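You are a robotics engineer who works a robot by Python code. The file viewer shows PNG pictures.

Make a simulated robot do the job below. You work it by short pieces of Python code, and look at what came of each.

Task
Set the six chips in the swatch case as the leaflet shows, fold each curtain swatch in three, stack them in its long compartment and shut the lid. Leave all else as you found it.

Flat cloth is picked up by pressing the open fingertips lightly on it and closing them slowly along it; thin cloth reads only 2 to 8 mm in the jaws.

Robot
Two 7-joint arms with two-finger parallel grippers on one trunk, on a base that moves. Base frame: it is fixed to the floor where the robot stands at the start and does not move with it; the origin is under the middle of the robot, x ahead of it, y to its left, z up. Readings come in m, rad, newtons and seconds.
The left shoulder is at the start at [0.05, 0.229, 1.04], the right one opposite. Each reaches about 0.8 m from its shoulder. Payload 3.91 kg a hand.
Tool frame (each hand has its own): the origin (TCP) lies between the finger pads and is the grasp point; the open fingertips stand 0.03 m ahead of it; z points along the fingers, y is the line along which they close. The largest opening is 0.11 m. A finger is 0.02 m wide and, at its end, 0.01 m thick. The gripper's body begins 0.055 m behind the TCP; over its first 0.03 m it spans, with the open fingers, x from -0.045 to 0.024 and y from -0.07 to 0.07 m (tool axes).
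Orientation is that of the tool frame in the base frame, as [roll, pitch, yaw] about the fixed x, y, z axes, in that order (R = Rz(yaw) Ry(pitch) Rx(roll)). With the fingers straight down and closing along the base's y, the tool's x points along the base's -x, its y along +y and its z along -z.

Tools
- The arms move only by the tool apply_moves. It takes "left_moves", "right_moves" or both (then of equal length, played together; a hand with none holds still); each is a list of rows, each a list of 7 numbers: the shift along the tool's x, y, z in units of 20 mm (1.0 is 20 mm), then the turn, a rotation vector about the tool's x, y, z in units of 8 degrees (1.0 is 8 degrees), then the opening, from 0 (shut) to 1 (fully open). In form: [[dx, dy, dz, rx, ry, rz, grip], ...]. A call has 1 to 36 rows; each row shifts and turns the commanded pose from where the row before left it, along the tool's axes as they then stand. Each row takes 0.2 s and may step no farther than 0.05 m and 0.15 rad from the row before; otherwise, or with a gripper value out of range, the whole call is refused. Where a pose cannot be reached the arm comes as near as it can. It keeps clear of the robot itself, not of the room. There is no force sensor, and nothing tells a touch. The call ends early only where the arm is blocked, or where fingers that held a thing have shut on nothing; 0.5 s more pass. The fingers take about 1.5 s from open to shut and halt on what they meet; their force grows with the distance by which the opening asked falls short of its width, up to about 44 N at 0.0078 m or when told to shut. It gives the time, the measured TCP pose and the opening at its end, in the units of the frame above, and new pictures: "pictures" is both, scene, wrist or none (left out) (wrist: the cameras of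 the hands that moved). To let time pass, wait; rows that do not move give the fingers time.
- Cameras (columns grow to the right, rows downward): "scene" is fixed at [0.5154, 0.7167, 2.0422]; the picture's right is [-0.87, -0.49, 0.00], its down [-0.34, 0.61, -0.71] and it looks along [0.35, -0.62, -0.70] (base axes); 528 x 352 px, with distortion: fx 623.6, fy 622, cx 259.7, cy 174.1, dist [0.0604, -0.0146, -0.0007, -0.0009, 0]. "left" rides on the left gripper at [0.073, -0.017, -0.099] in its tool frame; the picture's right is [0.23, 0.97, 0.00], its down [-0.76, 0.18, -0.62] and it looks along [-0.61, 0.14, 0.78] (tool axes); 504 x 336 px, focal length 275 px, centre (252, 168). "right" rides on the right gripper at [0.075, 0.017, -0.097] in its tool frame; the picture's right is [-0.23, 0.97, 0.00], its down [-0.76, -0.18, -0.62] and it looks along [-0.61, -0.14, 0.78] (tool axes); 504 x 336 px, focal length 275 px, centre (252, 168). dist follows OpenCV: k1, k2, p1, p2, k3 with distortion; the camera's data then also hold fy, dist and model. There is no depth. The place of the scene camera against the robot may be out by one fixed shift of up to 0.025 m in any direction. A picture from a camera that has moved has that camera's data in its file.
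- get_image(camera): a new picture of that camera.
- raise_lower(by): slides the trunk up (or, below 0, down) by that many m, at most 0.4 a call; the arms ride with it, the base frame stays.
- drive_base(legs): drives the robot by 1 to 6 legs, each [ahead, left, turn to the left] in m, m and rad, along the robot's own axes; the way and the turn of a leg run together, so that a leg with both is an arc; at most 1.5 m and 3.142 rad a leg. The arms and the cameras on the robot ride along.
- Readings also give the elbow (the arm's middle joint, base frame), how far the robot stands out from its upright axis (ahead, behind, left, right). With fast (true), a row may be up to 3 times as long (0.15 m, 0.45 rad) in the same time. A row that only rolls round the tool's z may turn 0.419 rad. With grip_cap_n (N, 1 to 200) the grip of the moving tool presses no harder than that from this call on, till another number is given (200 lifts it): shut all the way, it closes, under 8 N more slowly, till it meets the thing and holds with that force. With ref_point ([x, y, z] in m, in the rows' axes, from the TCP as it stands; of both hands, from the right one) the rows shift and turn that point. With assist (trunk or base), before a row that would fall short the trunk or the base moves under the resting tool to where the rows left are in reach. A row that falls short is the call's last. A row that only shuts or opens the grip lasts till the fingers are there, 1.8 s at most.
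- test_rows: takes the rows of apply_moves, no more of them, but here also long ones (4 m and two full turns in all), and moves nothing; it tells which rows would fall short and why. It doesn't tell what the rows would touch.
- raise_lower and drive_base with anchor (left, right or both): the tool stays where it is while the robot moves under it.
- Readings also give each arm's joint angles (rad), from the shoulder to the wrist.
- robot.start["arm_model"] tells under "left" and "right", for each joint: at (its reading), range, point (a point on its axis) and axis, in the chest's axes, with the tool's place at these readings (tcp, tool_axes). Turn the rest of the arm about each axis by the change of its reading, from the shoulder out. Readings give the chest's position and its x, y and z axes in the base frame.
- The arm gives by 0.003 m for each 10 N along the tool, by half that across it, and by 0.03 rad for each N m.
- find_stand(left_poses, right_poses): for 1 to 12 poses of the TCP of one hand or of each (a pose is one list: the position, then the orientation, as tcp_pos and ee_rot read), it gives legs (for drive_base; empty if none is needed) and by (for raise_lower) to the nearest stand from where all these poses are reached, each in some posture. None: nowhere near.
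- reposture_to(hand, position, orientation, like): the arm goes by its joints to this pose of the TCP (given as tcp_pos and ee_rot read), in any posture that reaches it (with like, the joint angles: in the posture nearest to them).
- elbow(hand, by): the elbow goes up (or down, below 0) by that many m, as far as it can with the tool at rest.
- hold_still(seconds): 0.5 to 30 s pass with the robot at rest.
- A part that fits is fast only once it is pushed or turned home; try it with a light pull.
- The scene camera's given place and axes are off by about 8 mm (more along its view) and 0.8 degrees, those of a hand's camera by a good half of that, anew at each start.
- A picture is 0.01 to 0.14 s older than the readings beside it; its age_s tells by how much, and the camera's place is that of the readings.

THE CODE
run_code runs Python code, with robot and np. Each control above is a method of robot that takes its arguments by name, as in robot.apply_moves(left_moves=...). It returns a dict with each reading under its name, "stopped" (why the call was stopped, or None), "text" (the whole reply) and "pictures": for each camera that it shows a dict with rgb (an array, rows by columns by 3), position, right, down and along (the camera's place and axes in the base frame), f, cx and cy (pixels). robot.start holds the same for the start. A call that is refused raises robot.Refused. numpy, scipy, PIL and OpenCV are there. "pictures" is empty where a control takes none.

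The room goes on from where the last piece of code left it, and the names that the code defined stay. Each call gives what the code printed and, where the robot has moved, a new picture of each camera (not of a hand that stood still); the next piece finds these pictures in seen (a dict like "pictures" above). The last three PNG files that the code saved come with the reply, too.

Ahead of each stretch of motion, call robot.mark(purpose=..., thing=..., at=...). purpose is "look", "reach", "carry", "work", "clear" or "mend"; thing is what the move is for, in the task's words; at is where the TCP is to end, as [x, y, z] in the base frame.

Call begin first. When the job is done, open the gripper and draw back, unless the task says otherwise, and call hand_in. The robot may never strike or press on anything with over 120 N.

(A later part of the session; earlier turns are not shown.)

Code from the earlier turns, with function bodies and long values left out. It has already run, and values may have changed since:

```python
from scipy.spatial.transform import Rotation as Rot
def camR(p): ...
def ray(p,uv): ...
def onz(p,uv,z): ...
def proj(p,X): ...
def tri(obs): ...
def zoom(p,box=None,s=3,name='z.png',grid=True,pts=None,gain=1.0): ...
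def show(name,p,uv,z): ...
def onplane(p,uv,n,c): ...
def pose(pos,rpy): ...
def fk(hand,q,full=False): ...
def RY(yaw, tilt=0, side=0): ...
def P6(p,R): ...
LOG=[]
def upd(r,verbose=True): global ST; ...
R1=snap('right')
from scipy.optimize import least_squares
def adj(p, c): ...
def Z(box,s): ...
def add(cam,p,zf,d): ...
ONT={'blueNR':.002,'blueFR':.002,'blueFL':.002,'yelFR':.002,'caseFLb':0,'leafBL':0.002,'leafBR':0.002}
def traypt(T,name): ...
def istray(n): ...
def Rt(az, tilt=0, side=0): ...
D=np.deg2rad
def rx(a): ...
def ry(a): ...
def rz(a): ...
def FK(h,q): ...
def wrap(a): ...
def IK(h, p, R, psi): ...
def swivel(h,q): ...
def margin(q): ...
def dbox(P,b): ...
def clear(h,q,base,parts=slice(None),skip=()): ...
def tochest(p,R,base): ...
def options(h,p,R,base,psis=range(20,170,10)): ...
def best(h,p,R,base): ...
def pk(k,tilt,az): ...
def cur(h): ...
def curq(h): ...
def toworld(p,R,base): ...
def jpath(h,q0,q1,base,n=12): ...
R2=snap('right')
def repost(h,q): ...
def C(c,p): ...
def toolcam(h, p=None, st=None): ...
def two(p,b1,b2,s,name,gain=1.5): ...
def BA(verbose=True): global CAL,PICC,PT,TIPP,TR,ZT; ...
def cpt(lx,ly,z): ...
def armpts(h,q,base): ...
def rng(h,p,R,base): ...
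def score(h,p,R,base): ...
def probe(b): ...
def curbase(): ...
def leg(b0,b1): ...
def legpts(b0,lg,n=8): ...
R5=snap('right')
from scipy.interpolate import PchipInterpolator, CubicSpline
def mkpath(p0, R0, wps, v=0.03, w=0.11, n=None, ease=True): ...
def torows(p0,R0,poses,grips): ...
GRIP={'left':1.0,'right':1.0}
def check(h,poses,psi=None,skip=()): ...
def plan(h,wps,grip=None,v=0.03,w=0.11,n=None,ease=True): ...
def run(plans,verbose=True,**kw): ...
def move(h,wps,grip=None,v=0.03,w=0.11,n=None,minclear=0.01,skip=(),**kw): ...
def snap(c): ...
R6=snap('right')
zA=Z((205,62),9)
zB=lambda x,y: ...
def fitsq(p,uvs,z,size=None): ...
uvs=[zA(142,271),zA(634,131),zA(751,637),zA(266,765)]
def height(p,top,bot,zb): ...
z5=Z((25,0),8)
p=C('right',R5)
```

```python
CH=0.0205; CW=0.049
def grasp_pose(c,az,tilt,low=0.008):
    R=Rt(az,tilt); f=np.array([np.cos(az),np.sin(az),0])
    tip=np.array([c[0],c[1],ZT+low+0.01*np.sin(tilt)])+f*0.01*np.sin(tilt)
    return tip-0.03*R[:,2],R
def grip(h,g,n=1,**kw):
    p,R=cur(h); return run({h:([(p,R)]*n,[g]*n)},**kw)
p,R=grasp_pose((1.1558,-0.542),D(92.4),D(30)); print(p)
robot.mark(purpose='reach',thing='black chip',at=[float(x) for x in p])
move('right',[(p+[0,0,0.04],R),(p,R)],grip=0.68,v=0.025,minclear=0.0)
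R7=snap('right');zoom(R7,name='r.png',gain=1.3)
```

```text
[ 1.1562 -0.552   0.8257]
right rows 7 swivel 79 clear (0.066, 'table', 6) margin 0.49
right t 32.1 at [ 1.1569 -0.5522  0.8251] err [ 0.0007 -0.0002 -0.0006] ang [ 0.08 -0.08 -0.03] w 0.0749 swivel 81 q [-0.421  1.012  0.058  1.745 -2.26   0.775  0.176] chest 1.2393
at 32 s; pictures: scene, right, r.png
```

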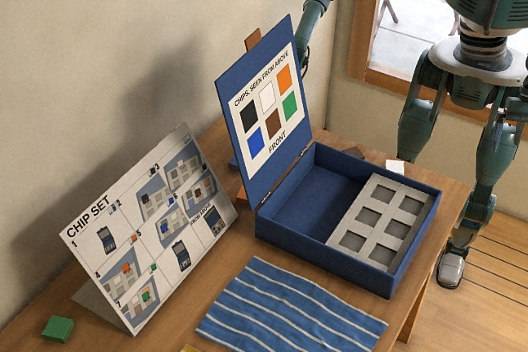

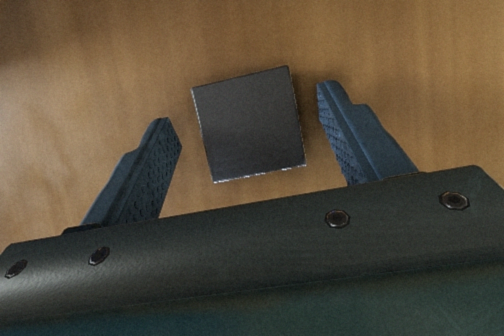

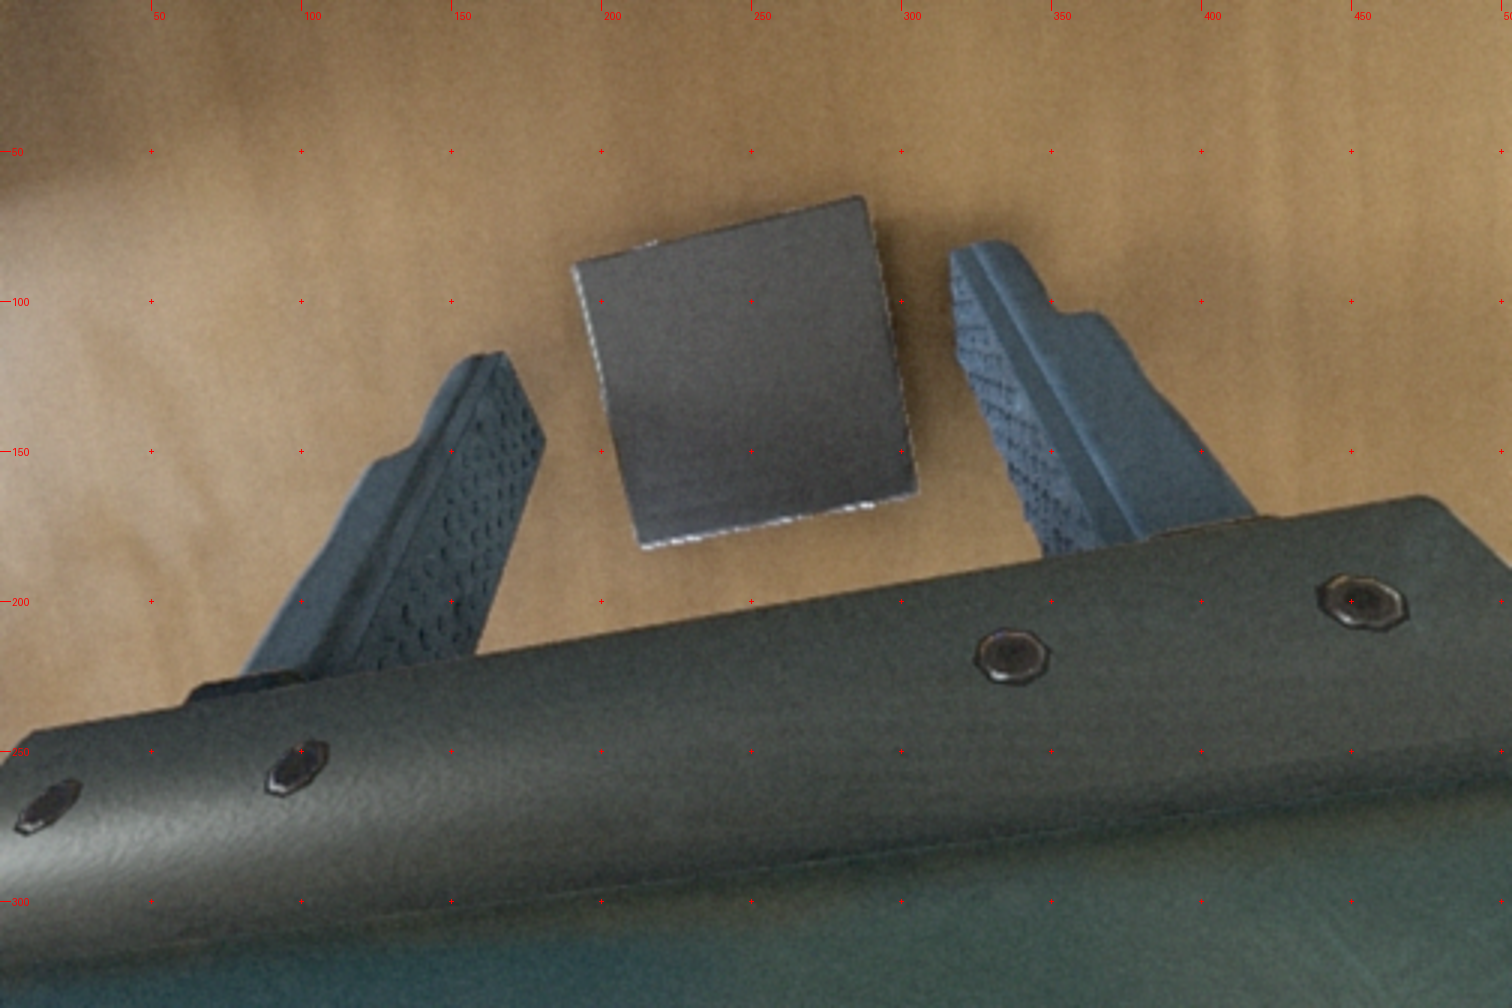

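```python
from scipy.ndimage import map_coordinates, gaussian_filter
def refine(p,uvs,srch=4,frac=(0.12,0.88),chan=None,edges=(0,1,2,3),sign=0):
    # refine a quadrilateral's edges on the colour gradient; returns corners and lines
    img=np.stack([gaussian_filter(p['rgb'][...,k].astype(float),0.7) for k in range(3)],-1); uvs=np.array(uvs,float); lines=[]; cen=uvs.mean(0)
    for i in range(4):
        a,b=uvs[i],uvs[(i+1)%4]; d=(b-a)/np.linalg.norm(b-a); nrm=np.array([-d[1],d[0]])
        if nrm@(a-cen)<0: nrm=-nrm
        if i not in edges: lines.append((nrm,nrm@a)); continue
        ts=np.linspace(*frac,25); ss=np.arange(-srch,srch+.01,0.25); pts=[]
        for t in ts:
            P=a+(b-a)*t+ss[:,None]*nrm; v=np.stack([map_coordinates(img[...,k],[P[:,1],P[:,0]],order=1) for k in range(3)],1)
            if chan is not None: v=(v@np.array(chan,float))[:,None]
            g=np.gradient(v,axis=0); g=np.linalg.norm(g,axis=1) if not sign else sign*g.sum(1)
            g=gaussian_filter(g,2); pts.append(P[np.argmax(g)])
        pts=np.array(pts); off=(pts-a)@nrm; s=(pts-a)@d
        f=least_squares(lambda x:off-x[0]-x[1]*s,[np.median(off),0],loss='cauchy',f_scale=0.4).x
        a2=a+nrm*f[0]; d2=d+nrm*f[1]; n2=np.array([-d2[1],d2[0]]); n2/=np.linalg.norm(n2); lines.append((n2,n2@a2))
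    return np.array([np.linalg.solve(np.array([lines[i-1][0],lines[i][0]]),[lines[i-1][1],lines[i][1]]) for i in range(4)])
def sqpts(c,yaw,s):
    return np.array(c)+np.array([[-1,-1,0],[1,-1,0],[1,1,0],[-1,1,0]])*s/2@rz(yaw).T
def fitsize(p,uvs,s):
    # level square of known side: centre, yaw
    z=0.82
    for _ in range(8):
        c,a,e=fitsq(p,uvs,z); z=p['position'][2]-(p['position'][2]-z)*s/e.mean()
    return fitsq(p,uvs,z)
u7=refine(R7,np.array([(571,264),(864,194),(919,491),(640,550)])/3-.5,chan=(1,0,-1),sign=1); u6=refine(R6,uvs,chan=(1,0,-1),sign=1); print(u7,u6)
for s in (0.048,0.049,0.05): print(s,fitsize(C('right',R7),u7,s),fitsize(C('right',R6),u6,s))
grip('right',0.0,grip_cap_n=20)
R8=snap('right');zoom(R8,(130,40,370,220),6,name='r.png',gain=1.3)
```

```text
[[189.4997  87.5797]
 [288.1444  64.0127]
 [306.5352 165.0715]
 [212.6597 183.2436]] [[219.6161  91.4796]
 [275.087   75.5823]
 [288.641  133.7236]
 [234.0626 146.226 ]]
0.048 (array([ 1.158 , -0.5416,  0.8097]), np.float64(2.5289011719906394), array([0.0481, 0.0479, 0.0477, 0.0482])) (array([ 1.1566, -0.5427,  0.8137]), np.float64(2.1800300397053465), array([0.048 , 0.0487, 0.0479, 0.0475]))
0.049 (array([ 1.1577, -0.5416,  0.8069]), np.float64(2.5289011719907095), array([0.0491, 0.0489, 0.0487, 0.0492])) (array([ 1.1562, -0.5424,  0.8088]), np.float64(2.1800300397053194), array([0.049 , 0.0497, 0.0489, 0.0485]))
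0.05 (array([ 1.1574, -0.5416,  0.8042]), np.float64(2.528901171990604), array([0.0502, 0.0499, 0.0497, 0.0502])) (array([ 1.1558, -0.5421,  0.8039]), np.float64(2.1800300397053562), array([0.0499, 0.0507, 0.0499, 0.0495]))
right t 33.9 at [ 1.156  -0.5522  0.8249] err [-0.0009  0.     -0.0002] ang [-0.    0.1   0.06] w 0.0497 swivel 81 q [-0.419  1.011  0.056  1.747 -2.262  0.777  0.178] chest 1.2395
at 34 s; pictures: scene, right, r.png
```

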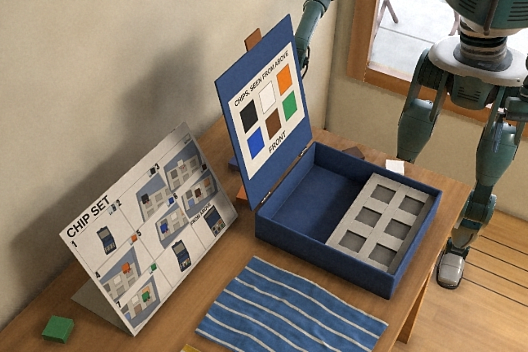

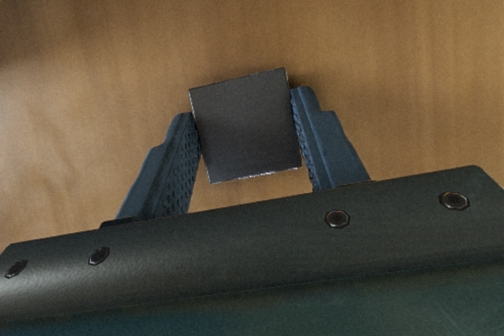

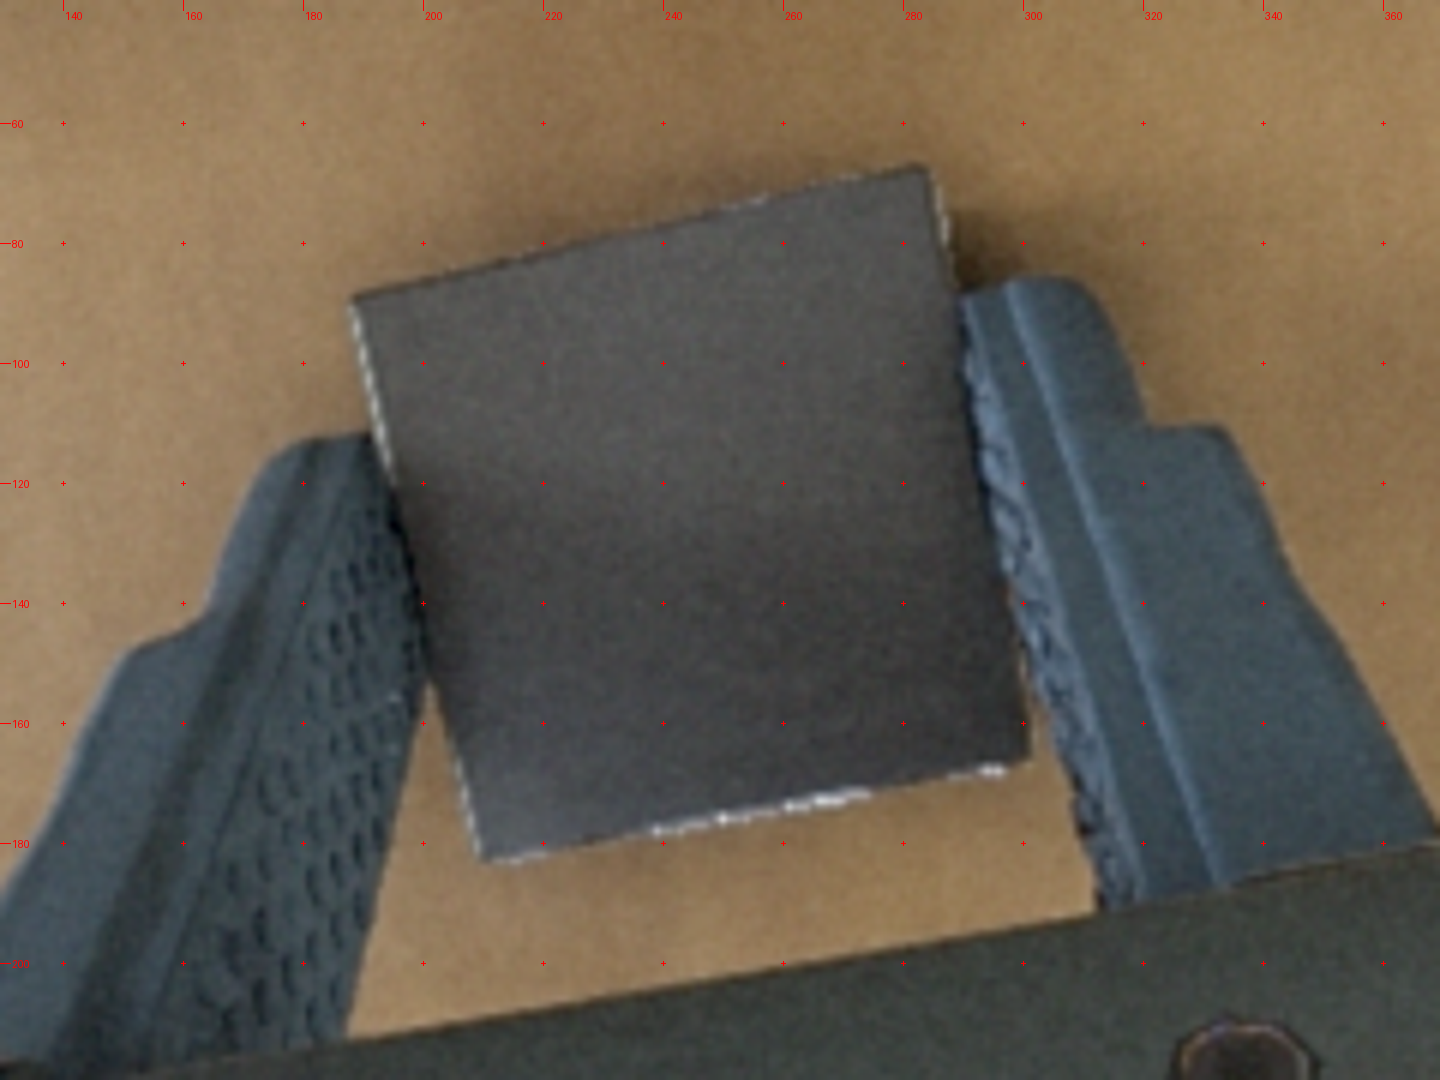

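```python
CW=0.05; CH=0.02; ZT=0.785
u8=np.array([Z((130,40),6)(*x) for x in [(348,297),(928,163),(1034,762),(481,864)]])
c,a,e=fitsize(C('right',R8),u8,CW); print(c,a,e)
def inhand(h,pic,c,a):
    p,R=pic['tool']; return R.T@(c-p),R.T@rz(D(a))     # chip's top centre and axes in the tool frame
HOLD=inhand('right',R8,c,a); print(HOLD)
def place_pose(c,yaw,hold,h):
    # tool pose that puts the chip's bottom h above the tray top over c, with chip yaw
    R=rz(yaw)@hold[1].T; return np.array([c[0],c[1],c[2]+CH+h])-R@hold[0],R
p,R=cur('right'); pe,Re=place_pose(traypt(TR,'BL'),TR[3],HOLD,0.0); print(pe)
robot.mark(purpose='carry',thing='black chip',at=[float(x) for x in pe])
move('right',[(p+[0,-0.005,0.05],R),((1.07,-0.57,0.95),R),((0.92,-0.52,1.01),Re),((0.80,-0.36,1.045),Re)],v=0.04)
R9=snap('right')
r=upd(robot.raise_lower(by=-0.11))
R10=snap('right');zoom(R9,name='r.png',gain=1.3)
```

```text
[ 1.1546 -0.5418  0.8023] 2.0754961187722145 [0.05   0.0501 0.0496 0.0503]
(array([-0.0023, -0.001 ,  0.0248]), array([[-0.0052,  0.8653,  0.5012],
       [ 1.    ,  0.0062, -0.0004],
       [-0.0034,  0.5012, -0.8653]]))
[ 0.7774 -0.2362  0.892 ]
right rows 16 swivel 81 clear (0.044, 'lid', 5) margin 0.16
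right t 37.5 at [ 0.8006 -0.3586  1.044 ] err [ 0.0006  0.0014 -0.001 ] ang [-0.28  0.07 -0.19] w 0.0497 swivel 58 q [ 1.094  0.417 -0.981  1.56  -2.468  1.611  0.922] chest 1.2399
t 39.4 stopped None base [0.7039, -0.9565, 1.62] chest z 1.1296
  left [0.511, -0.5648, 0.9111] [-3.14, -0.437, 1.882] 0.1102 el [0.2612, -0.729, 0.997] q [0.941, 0.752, -1.073, 2.295, -2.353, 1.885, 1.496]
  right [0.8001, -0.3587, 0.9347] [-3.137, -0.52, 1.541] 0.0497 el [1.024, -0.6279, 1.0062] q [1.093, 0.415, -0.976, 1.56, -2.47, 1.613, 0.918]
at 39 s; pictures: scene, right, left, r.png
```

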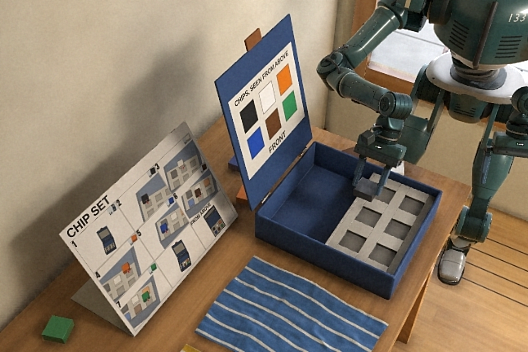

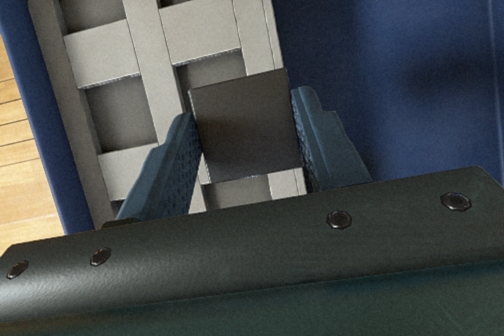

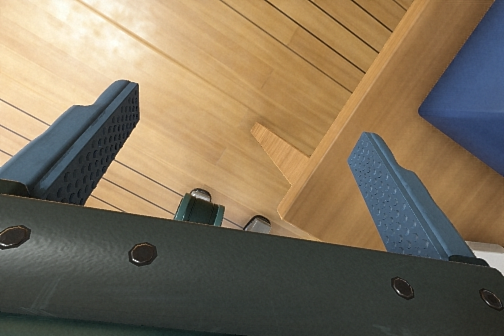

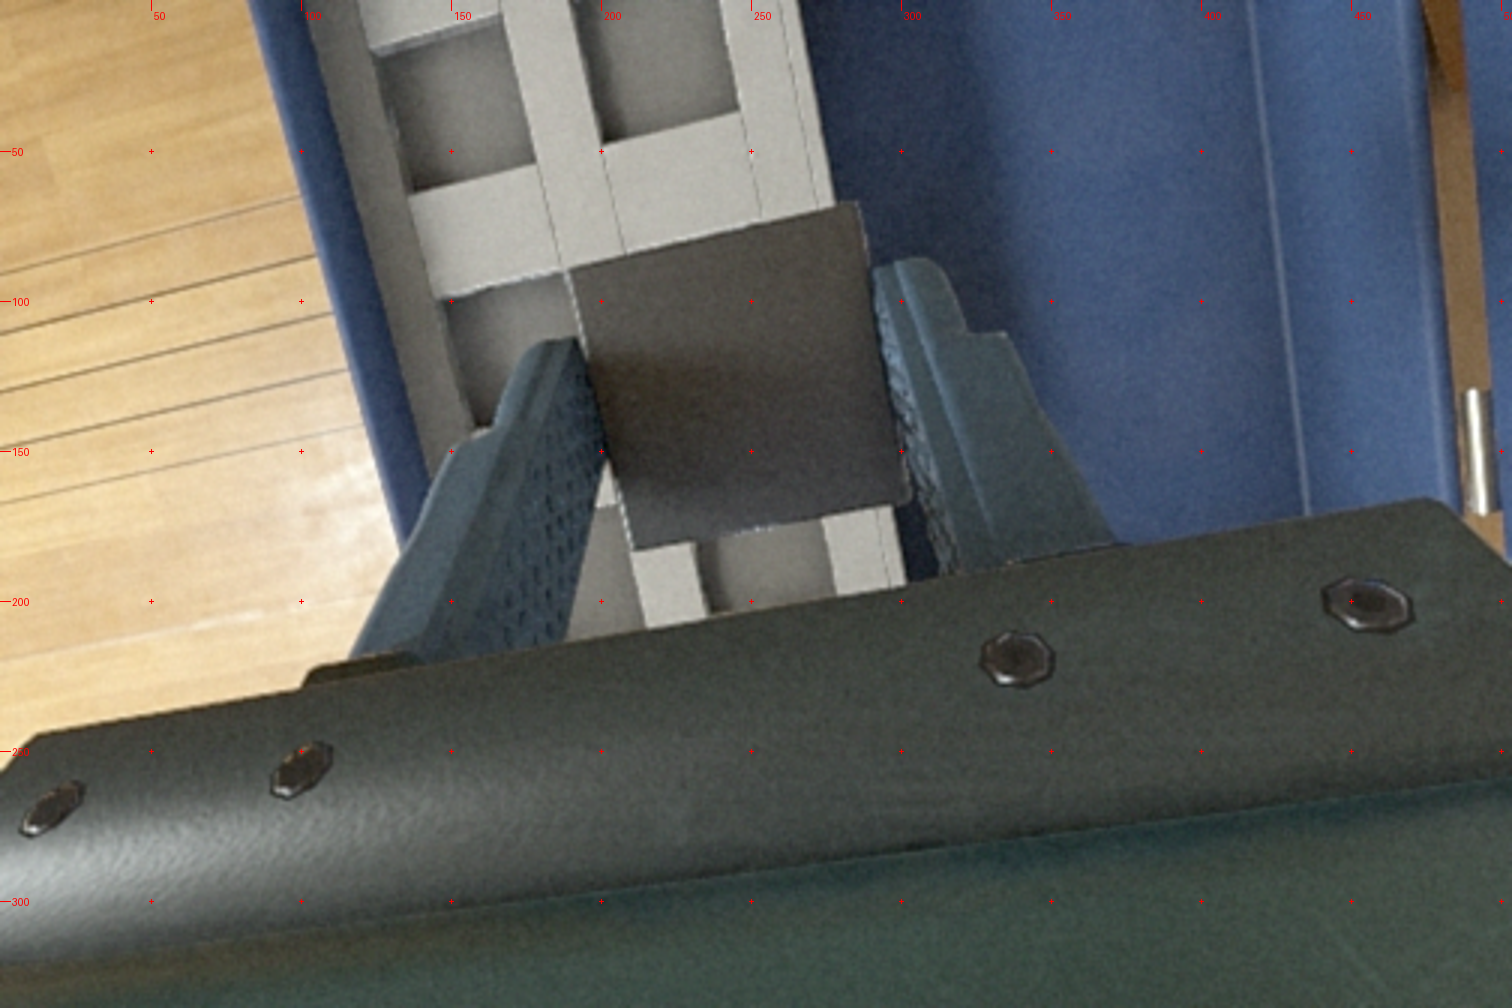

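```python
ph,Rh=place_pose(traypt(TR,'BL')+rz(TR[3])@[0,-0.035,0],TR[3],HOLD,0.012)
move('right',[(ph,Rh)],v=0.03)
R11=snap('right')
def traycorners(T): return {k+'.'+c:traypt(T,k+'.'+c) for k in ('BL','BM','BR','FL','FM','FR') for c in ('fl','fr','bl','br')}
zoom(R11,(60,0,340,210),6,name='r.png',gain=1.2,pts=proj(C('right',R11),np.array(list(traycorners(TR).values()))))
```

```text
right rows 6 swivel 57 clear (0.058, 'case', 5) margin 0.38
right t 41.0 at [ 0.7762 -0.2705  0.9036] err [-0.0001  0.0007 -0.0004] ang [-0.   -0.1  -0.05] w 0.0497 swivel 56 q [ 1.199  0.185 -1.019  0.998 -2.496  1.351  0.742] chest 1.1297
at 41 s; pictures: scene, right, r.png
```

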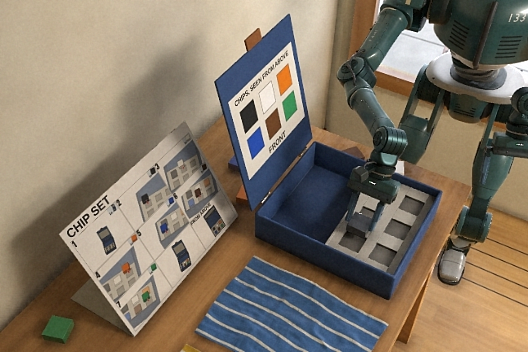

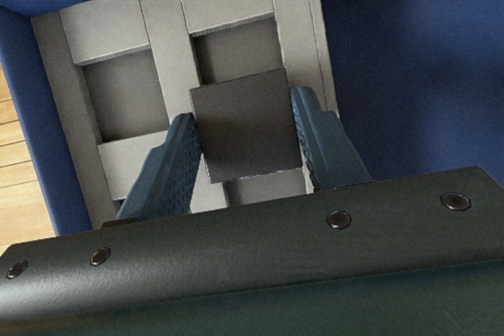

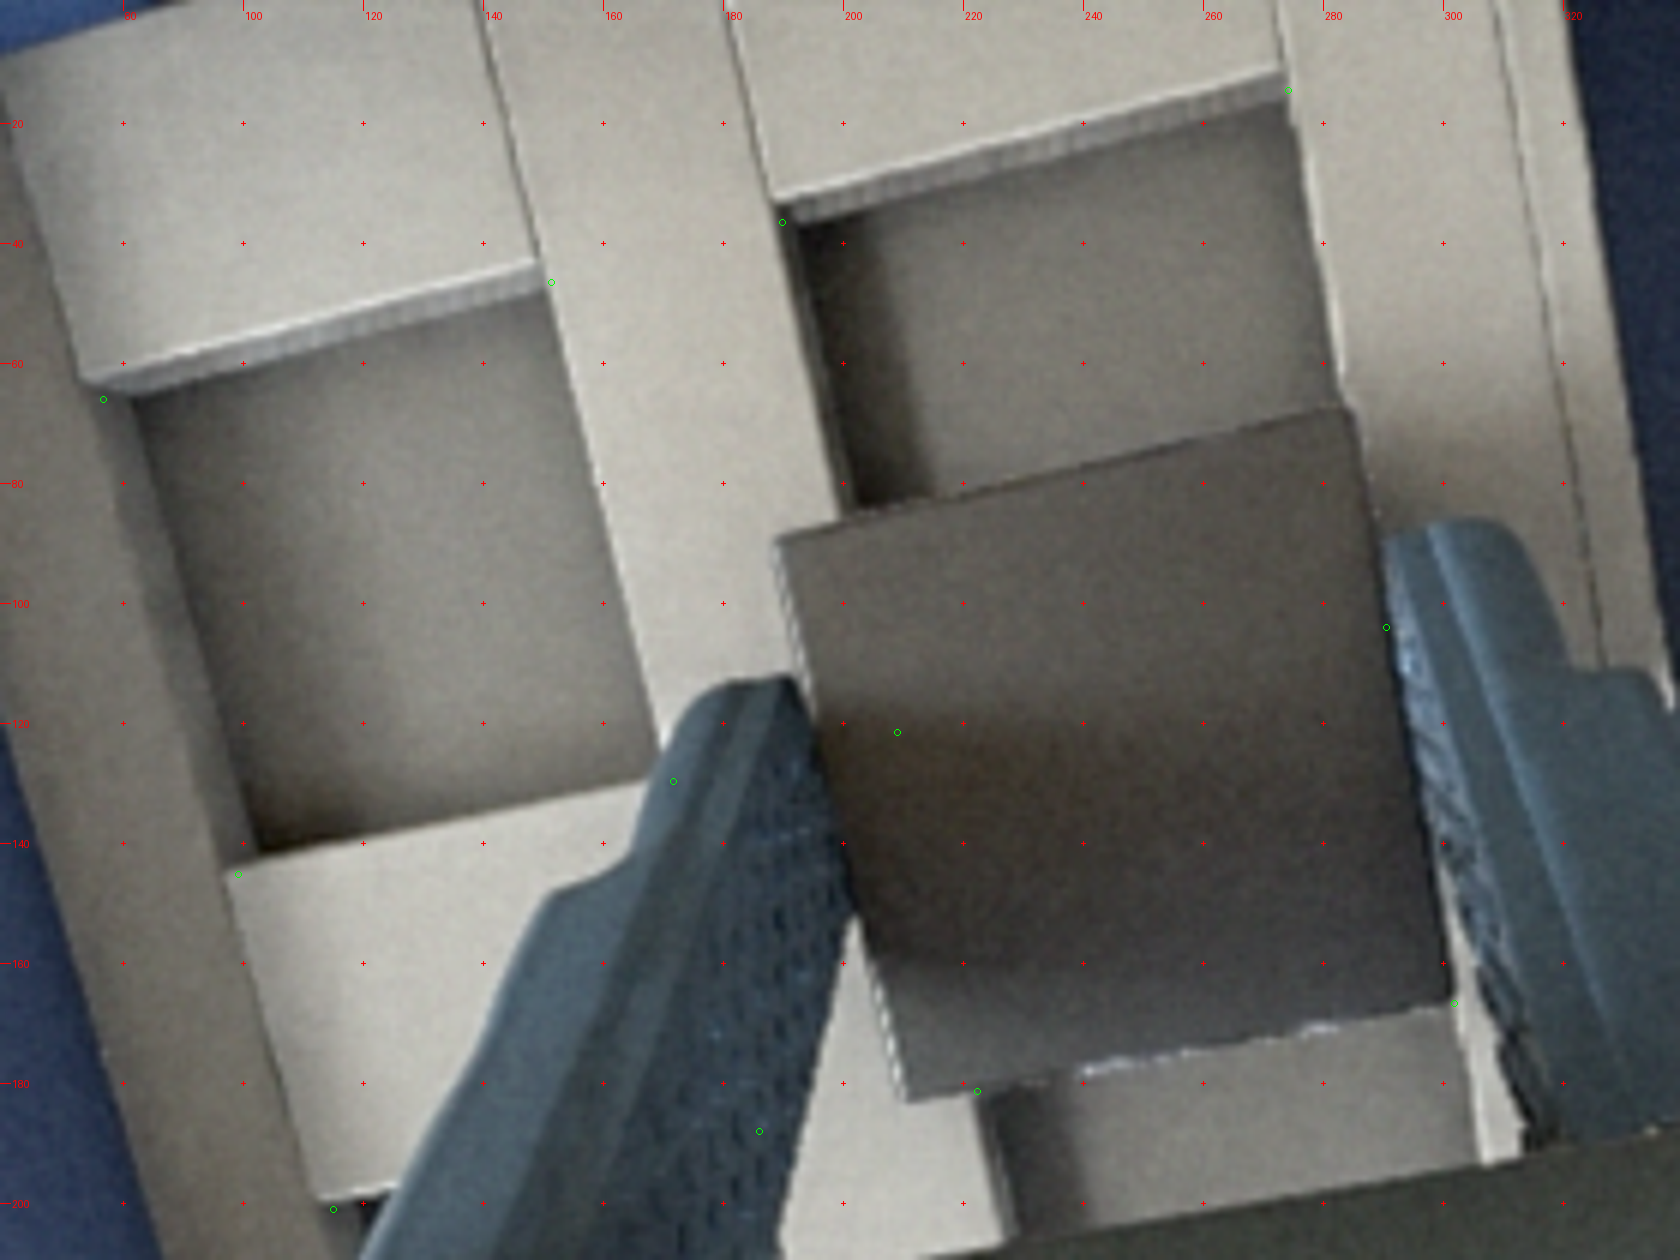

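```python
def fittray(p,pts,lines,T0=None,sig=(0.004,0.004,0.004,0.02,0.0007,0.0007,0.0007)):
    # pts: {corner name: uv}; lines: [(pocket, side, uv)], side in f,b,l,r
    T0=np.array(TR if T0 is None else T0)
    ends={'f':('fl','fr'),'b':('bl','br'),'l':('fl','bl'),'r':('fr','br')}
    def res(T):
        out=[]
        for k,uv in pts.items(): out+=list((proj(p,traypt(T,k))[0]-uv)/0.5)
        for k,s,uv in lines:
            a,b=proj(p,np.array([traypt(T,k+'.'+e) for e in ends[s]])); d=(b-a)/np.linalg.norm(b-a)
            out.append((d[0]*(uv[1]-a[1])-d[1]*(uv[0]-a[0]))/0.5)
        return np.array(out+list((T-T0)/np.array(sig)))
    s=least_squares(res,T0,x_scale=0.001); print('tray fit',s.x,'res',(s.fun[:-7]*0.5).round(1)); return s.x
z=Z((60,0),6); p11=C('right',R11)
T11=fittray(p11,{k:z(*v) for k,v in {'FL.fl':(77,377),'FL.bl':(540,258),'FL.fr':(222,872),'BL.fl':(770,197),'BL.bl':(1284,64),'FM.fl':(314,1200)}.items()},
  [(k,s,z(*v)) for k,s,v in [('FL','b',(600,500)),('FL','b',(660,745)),('FL','r',(440,822)),('FL','r',(645,779)),('BL','f',(840,512)),('BL','b',(1340,380)),('BM','f',(970,1097)),('BM','f',(1003,1235)),('BM','b',(1460,1030)),('BM','b',(1484,1160))]],sig=(0.004,0.004,0.004,0.02,0.001,0.001,0.002))
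u11=np.array([z(*x) for x in [(772,538),(1353,403),(1457,1003),(904,1104)]])
c,a,e=fitsize(p11,u11,CW); print('chip',c,a,e,'pocket',traypt(T11,'BL'),np.rad2deg(T11[3]))
print(inhand('right',R11,c,a)[0],HOLD[0]); print(cur('right')[0],robot.get_image(camera='right')['time_s'] if 'time_s' in robot.get_image(camera='right') else '')
```

```text
tray fit [ 0.735  -0.3143  0.8511 -0.0316  0.0773  0.0913  0.0528] res [ 0.6  0.6  0.   0.3 -0.3 -0.6 -0.6  0.5  0.4 -0.2  0.1 -0.  -0.2 -0.1
  0.2  0.5 -0.5  0.6 -0.1 -0.4  0.3  0.2]
chip [ 0.7757 -0.2604  0.881 ] -1.9545717658299773 [0.05   0.0502 0.0496 0.0502] pocket [ 0.7765 -0.2242  0.8511] -1.8094267863373583
[-0.0026 -0.0008  0.0246] [-0.0023 -0.001   0.0248]
[ 0.7762 -0.2705  0.9036]
at 41 s; pictures: none, as the robot has not moved
```

```python
p,R=cur('right'); d=traypt(T11,'BL')+[0,0,CH+0.003]-c
move('right',[(p+d*[1,0.8,0.4],R),(p+d,R)],v=0.02)
R12=snap('right'); p12=C('right',R12)
zoom(R12,(60,0,340,210),6,name='r.png',gain=1.2,pts=proj(p12,np.array(list(traycorners(T11).values()))))
```

```text
right rows 3 swivel 56 clear (0.05, 'case', 2) margin 0.38
right t 42.1 at [ 0.7772 -0.2351  0.8968] err [ 0.0002 -0.0008  0.0002] ang [ 0.12  0.05 -0.09] w 0.0497 swivel 56 q [ 1.274  0.065 -1.012  0.672 -2.47   1.21   0.618] chest 1.1297
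at 42 s; pictures: scene, right, r.png
```

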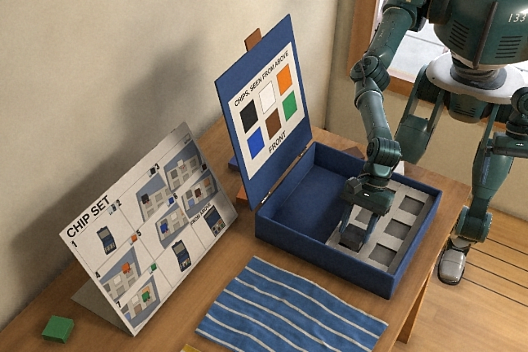

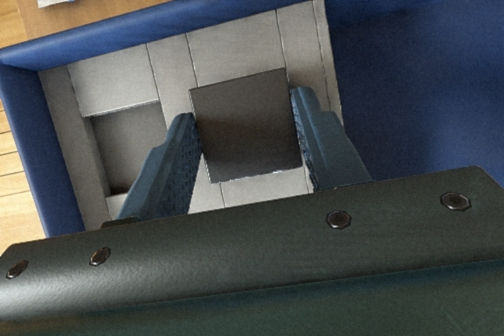

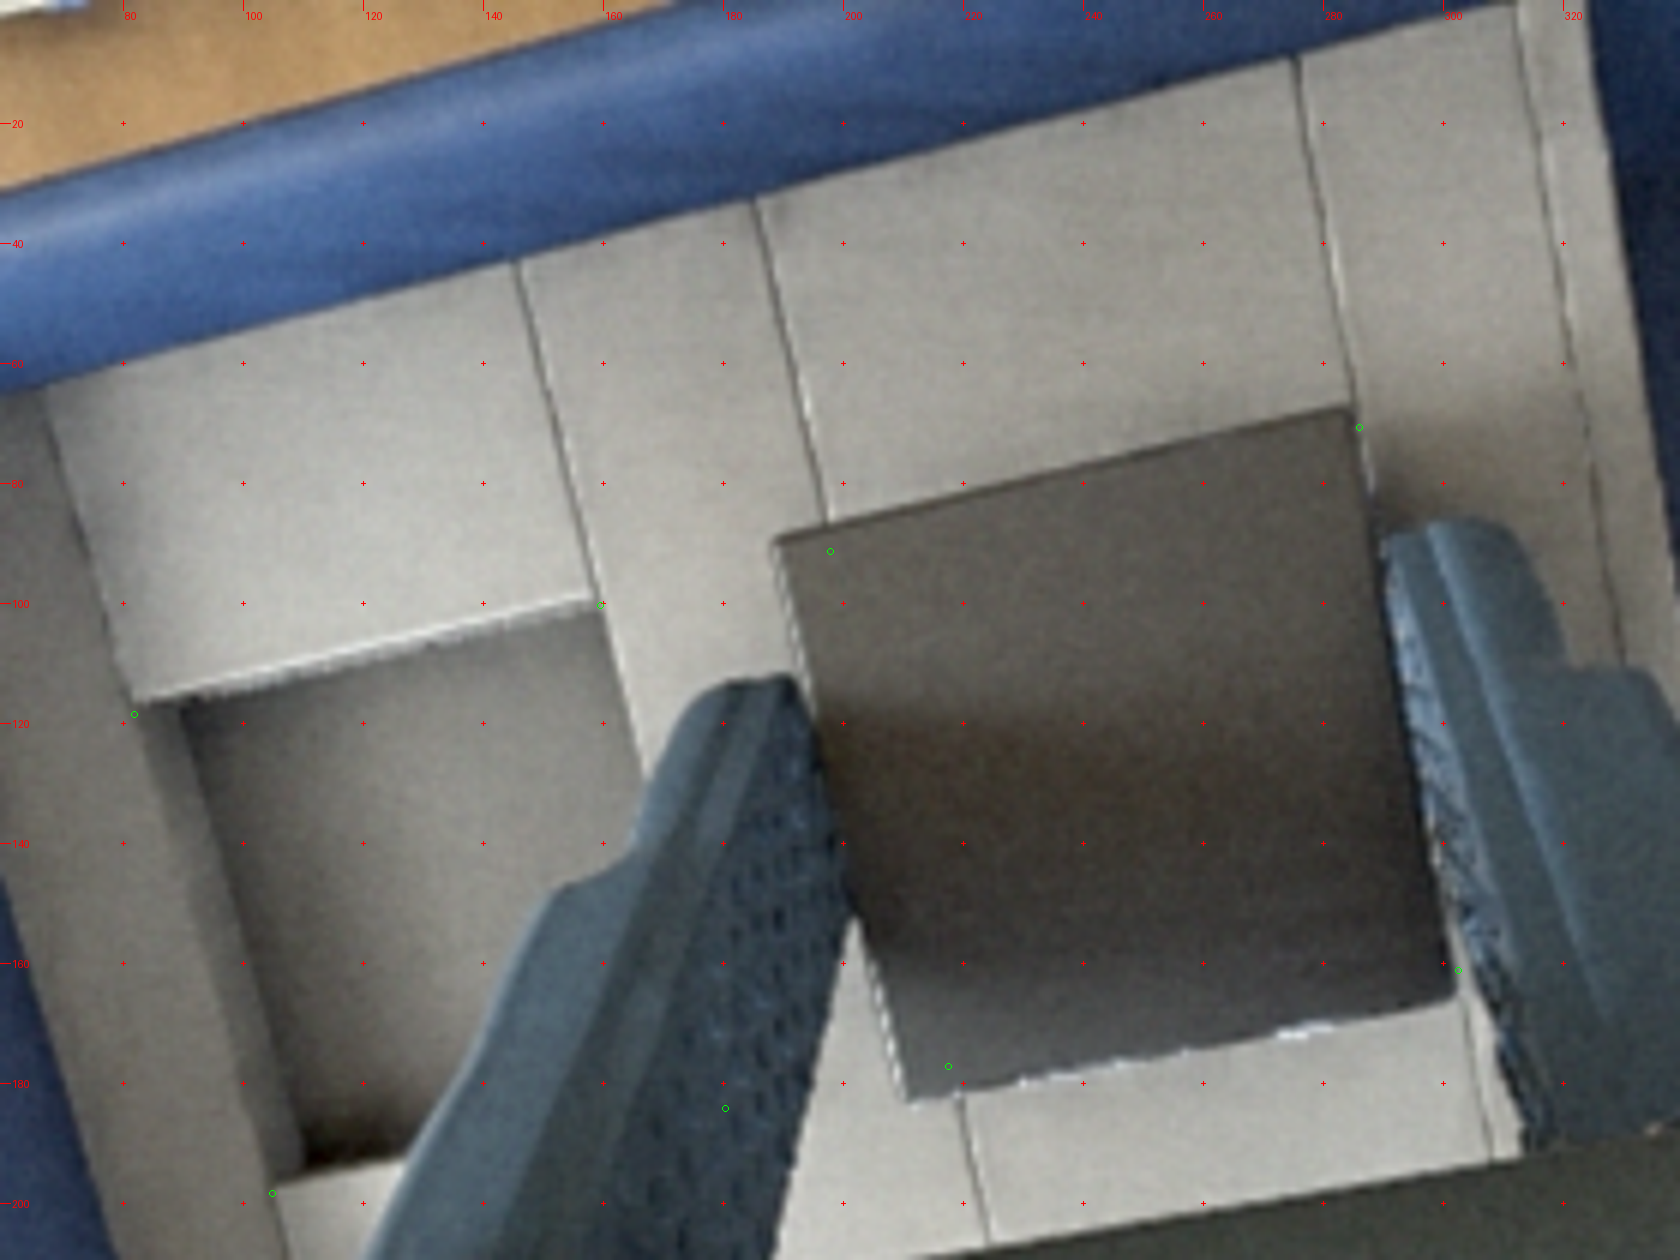

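```python
T12=fittray(p12,{k:z(*v) for k,v in {'FL.fl':(131,700),'FL.bl':(596,594),'FL.fr':(269,1184)}.items()},
  [(k,s,z(*v)) for k,s,v in [('FL','b',(517,262)),('FL','f',(42,388)),('FL','r',(405,1156)),('BL','f',(755,203)),('BL','f',(828,520)),('BL','f',(958,1100)),('BL','f',(989,1240)),('BL','b',(1294,58)),('BL','b',(1352,390)),('BL','b',(1465,1015)),('BL','b',(1491,1155))]],T0=T11,sig=(0.004,0.004,0.004,0.02,0.0005,0.0005,0.0005))
u12=np.array([z(*x) for x in [(772,538),(1352,402),(1457,1000),(904,1104)]])
c,a,e=fitsize(p12,u12,CW); print('chip',c,a,e,'pocket',traypt(T12,'BL'),np.rad2deg(T12[3]))
```

```text
tray fit [ 0.7348 -0.3131  0.8511 -0.0345  0.0774  0.0913  0.0526] res [ 0.1  0.4  0.2  0.   0.  -0.5 -0.2 -0.1  0.  -0.  -0.3 -0.2 -0.1  0.
  0.3  0.2  0. ]
chip [ 0.7765 -0.2247  0.8738] -1.899898077780947 [0.05   0.0501 0.0497 0.0503] pocket [ 0.7767 -0.2232  0.8511] -1.9747094548062767
at 42 s; pictures: none, as the robot has not moved
```

```python
p,R=cur('right'); d=np.array([0.0002,0.0015,0])
run({'right':([(p+d+[0,0,-0.001],R),(p+d+[0,0,-0.005],R),(p+d+[0,0,-0.0095],R)],[0]*3)})
R13=snap('right'); p13=C('right',R13)
zoom(R13,(60,0,340,210),6,name='r.png',gain=1.2,pts=proj(p13,np.array(list(traycorners(T12).values()))))
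```

```text
right t 43.0 at [ 0.777  -0.2332  0.887 ] err [-0.0004  0.0004 -0.0003] ang [-0.   -0.05 -0.03] w 0.0497 swivel 56 q [ 1.271  0.049 -1.018  0.632 -2.47   1.178  0.607] chest 1.1297
at 43 s; pictures: scene, right, r.png
```

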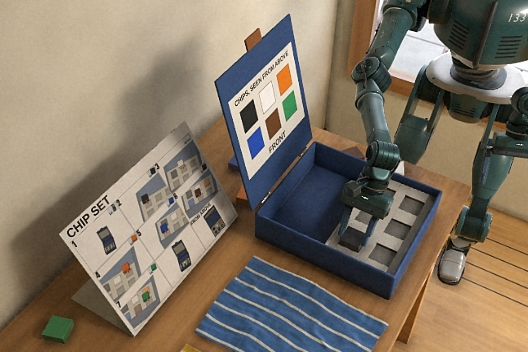

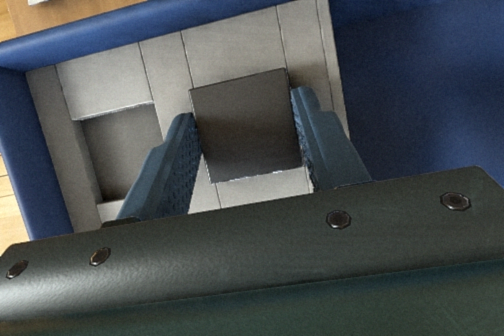

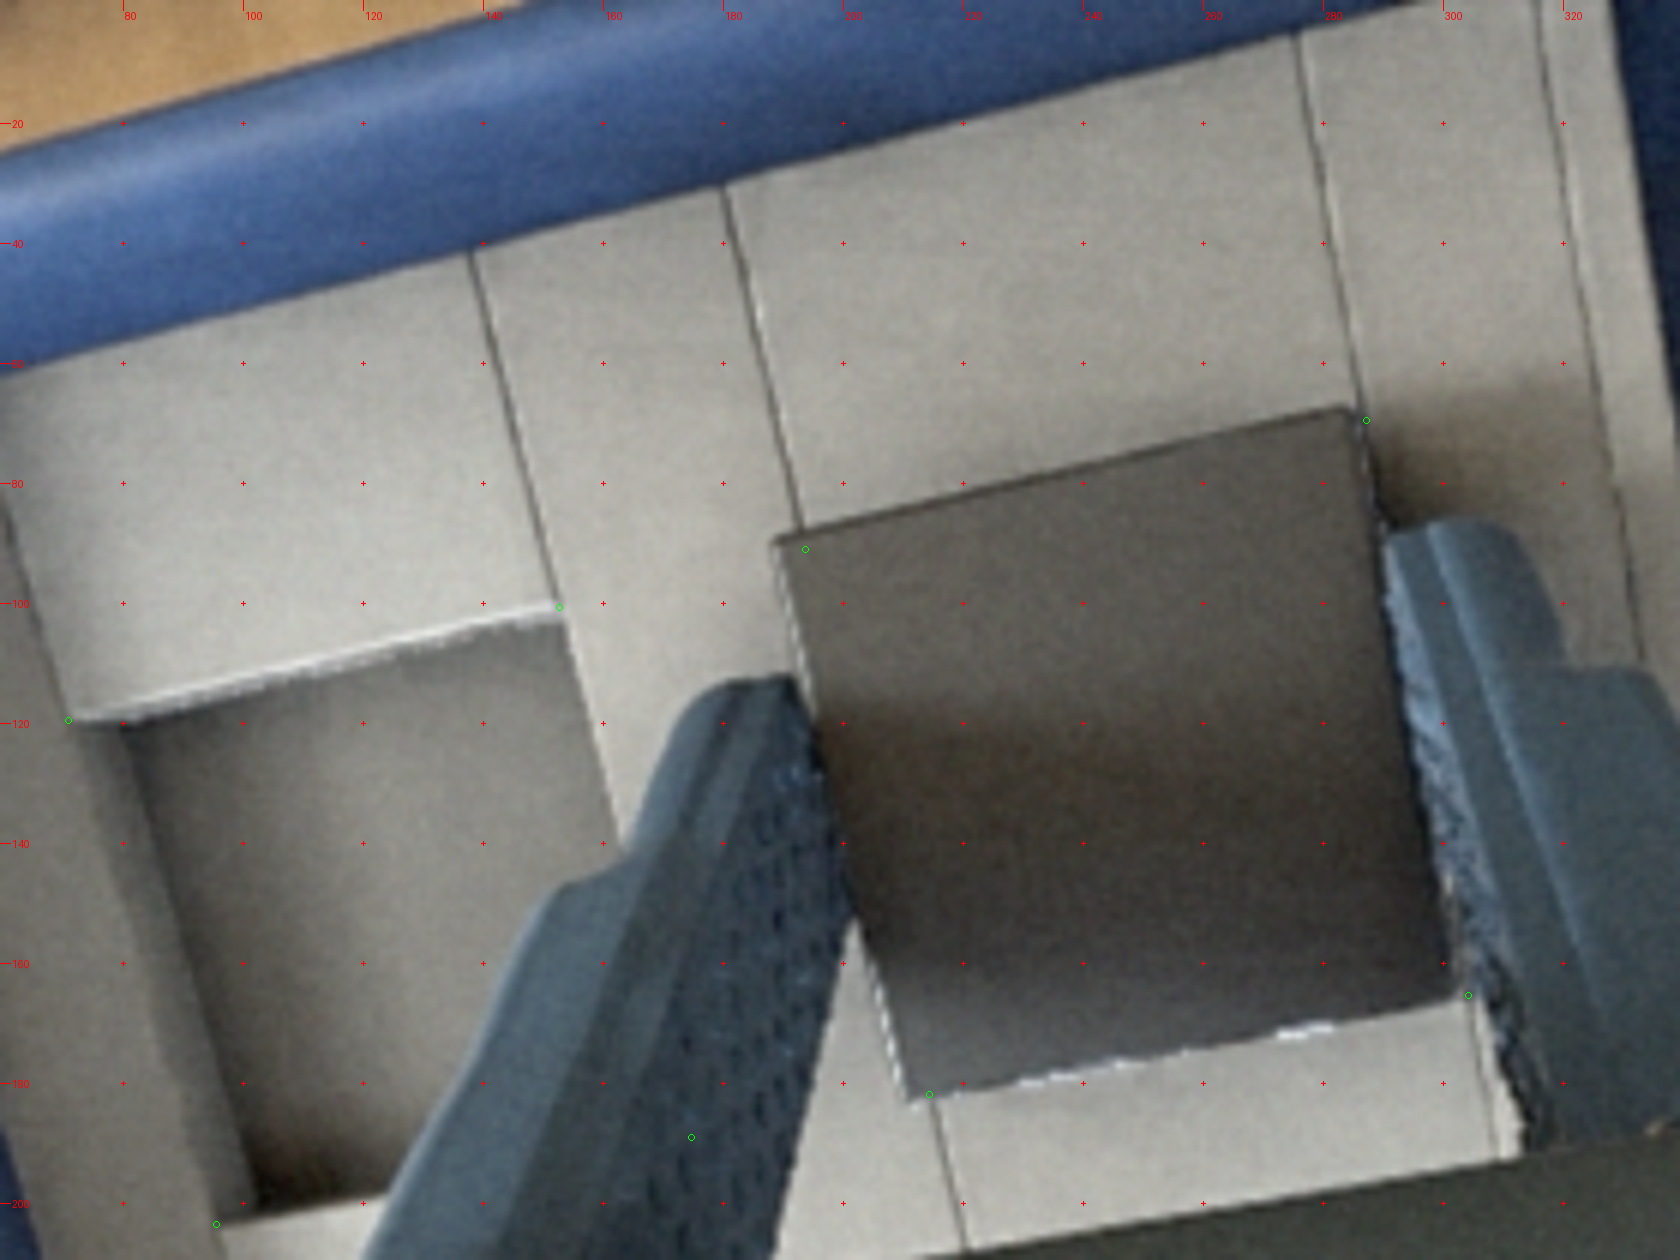

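```python
robot.mark(purpose='clear',thing='black chip',at=[0.777,-0.24,0.95])
grip('right',0.62)
R14=snap('right')
cw=np.mean([PT['white%d'%i] for i in (1,2,3,4)],0)
pg,Rg=grasp_pose(cw,D(110.8),D(30),low=0.009); print(pg)
robot.mark(purpose='reach',thing='white chip',at=[float(x) for x in pg])
p,R=cur('right')
move('right',[(p+[0,-0.008,0.045],R),((0.785,-0.36,0.975),Rt(D(93),D(30))),((0.792,-0.52,0.955),Rt(D(106),D(30))),(pg+[0,0,0.065],Rg)],grip=0.7,v=0.04)
R15=snap('right'); zoom(R15,name='r.png')
```

```text
right t 43.6 at [ 0.7777 -0.2336  0.8871] err [ 0.0007 -0.0004  0.0001] ang [-0.    0.    0.46] w 0.0688 swivel 56 q [ 1.265  0.058 -1.018  0.648 -2.468  1.182  0.602] chest 1.1297
[ 0.7939 -0.575   0.825 ]
right rows 13 swivel 56 clear (0.055, 'case', 0) margin 0.13
right t 46.6 at [ 0.7925 -0.5753  0.8899] err [-0.0014 -0.0003 -0.0001] ang [ 0.16 -0.18 -0.01] w 0.0767 swivel 62 q [ 0.798  0.723 -1.096  2.381 -2.506  1.651  1.03 ] chest 1.1305
at 47 s; pictures: scene, right, r.png
```

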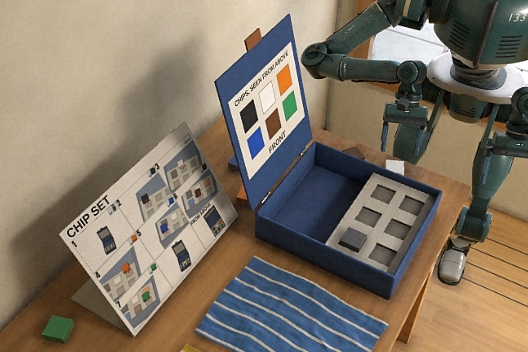

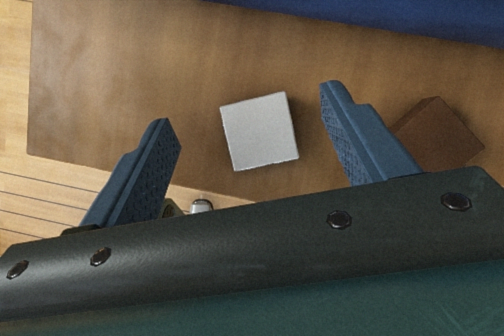

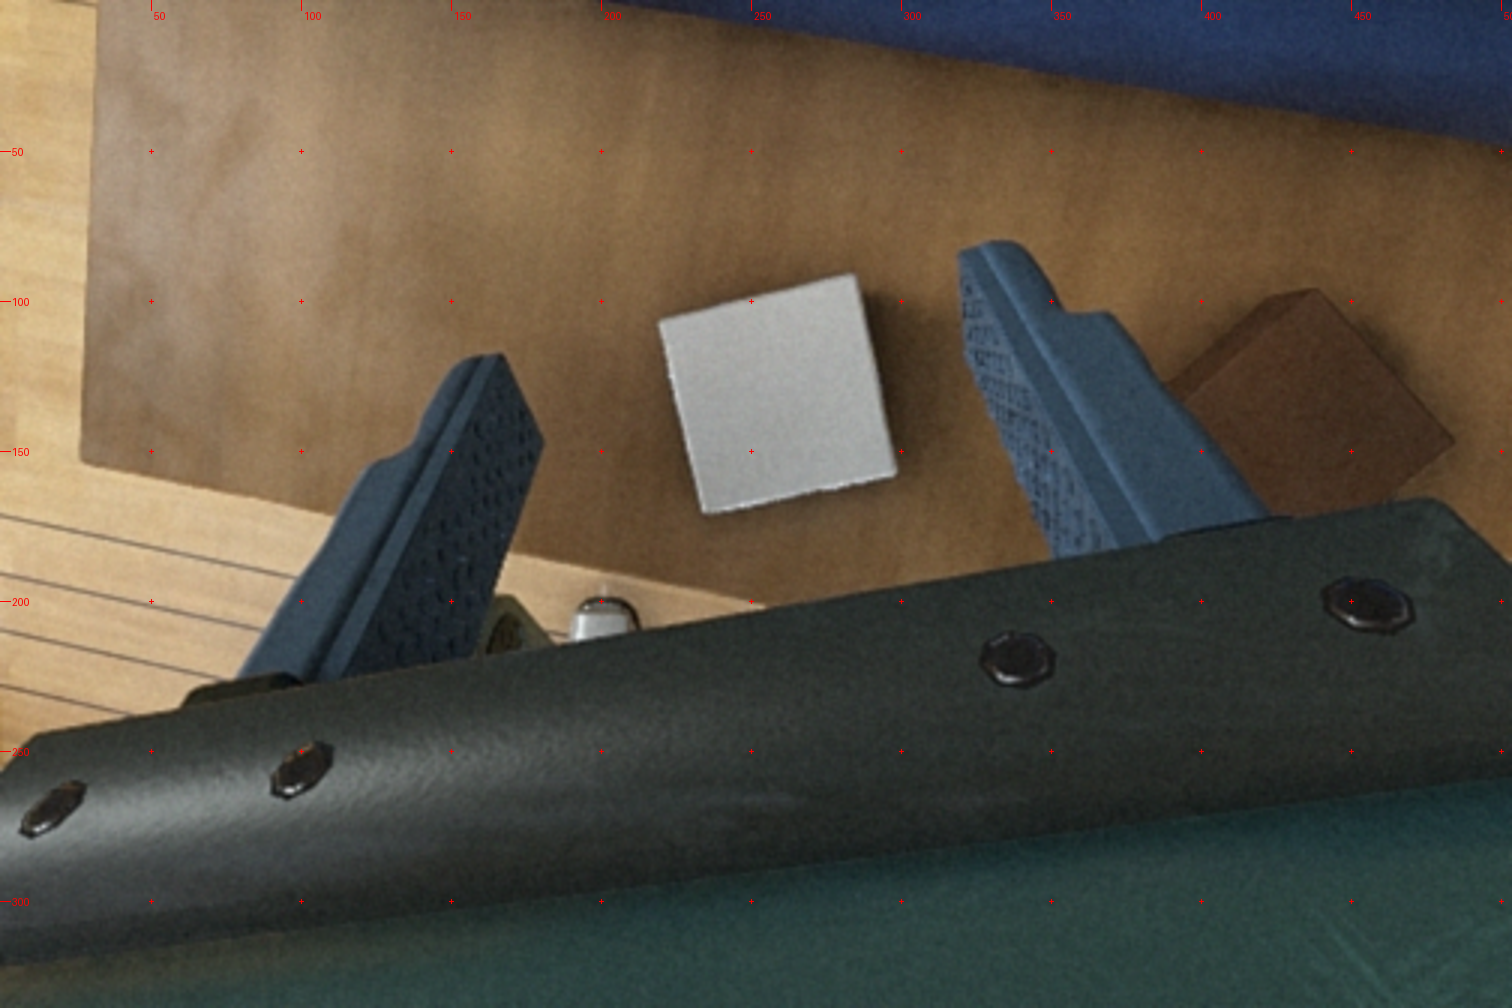

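```python
u=refine(R15,np.array([(657,320),(855,272),(899,475),(703,516)])/3-.5,chan=(1,1,1),sign=-1,srch=3)
c,a,e=fitsize(C('right',R15),u,CW); print(c,a,e)
def pick(h,c,az,tilt,low=0.009,off=(0,0,0),g=None):
    ztop=0.5*(c[2]+ZT+CH)
    p,R=grasp_pose(c,az,tilt,low=low+ztop-CH-ZT); p=p+np.array(off)
    move(h,[(p,R)],v=0.025,minclear=0.0,grip=g); grip(h,0.0,grip_cap_n=20); return snap(h)
R16=pick('right',c,D(90+a),D(30)); zoom(R16,(130,40,370,220),6,name='r.png')
```

```text
[ 0.7907 -0.5694  0.8034] 21.744184015225112 [0.0496 0.05   0.0504 0.0499]
right rows 5 swivel 62 clear (0.064, 'table', 4) margin 0.14
right t 48.0 at [ 0.7941 -0.5788  0.8248] err [-0.0003 -0.0002  0.0006] ang [ 0.07 -0.11 -0.15] w 0.0767 swivel 63 q [ 0.667  0.759 -1.189  2.3   -2.677  1.47   1.004] chest 1.1305
right t 50.0 at [ 0.7942 -0.5786  0.8247] err [ 0.0001  0.0002 -0.0001] ang [0. 0. 0.] w 0.0497 swivel 63 q [ 0.667  0.759 -1.189  2.3   -2.677  1.47   1.004] chest 1.1305
at 50 s; pictures: scene, right, r.png
```

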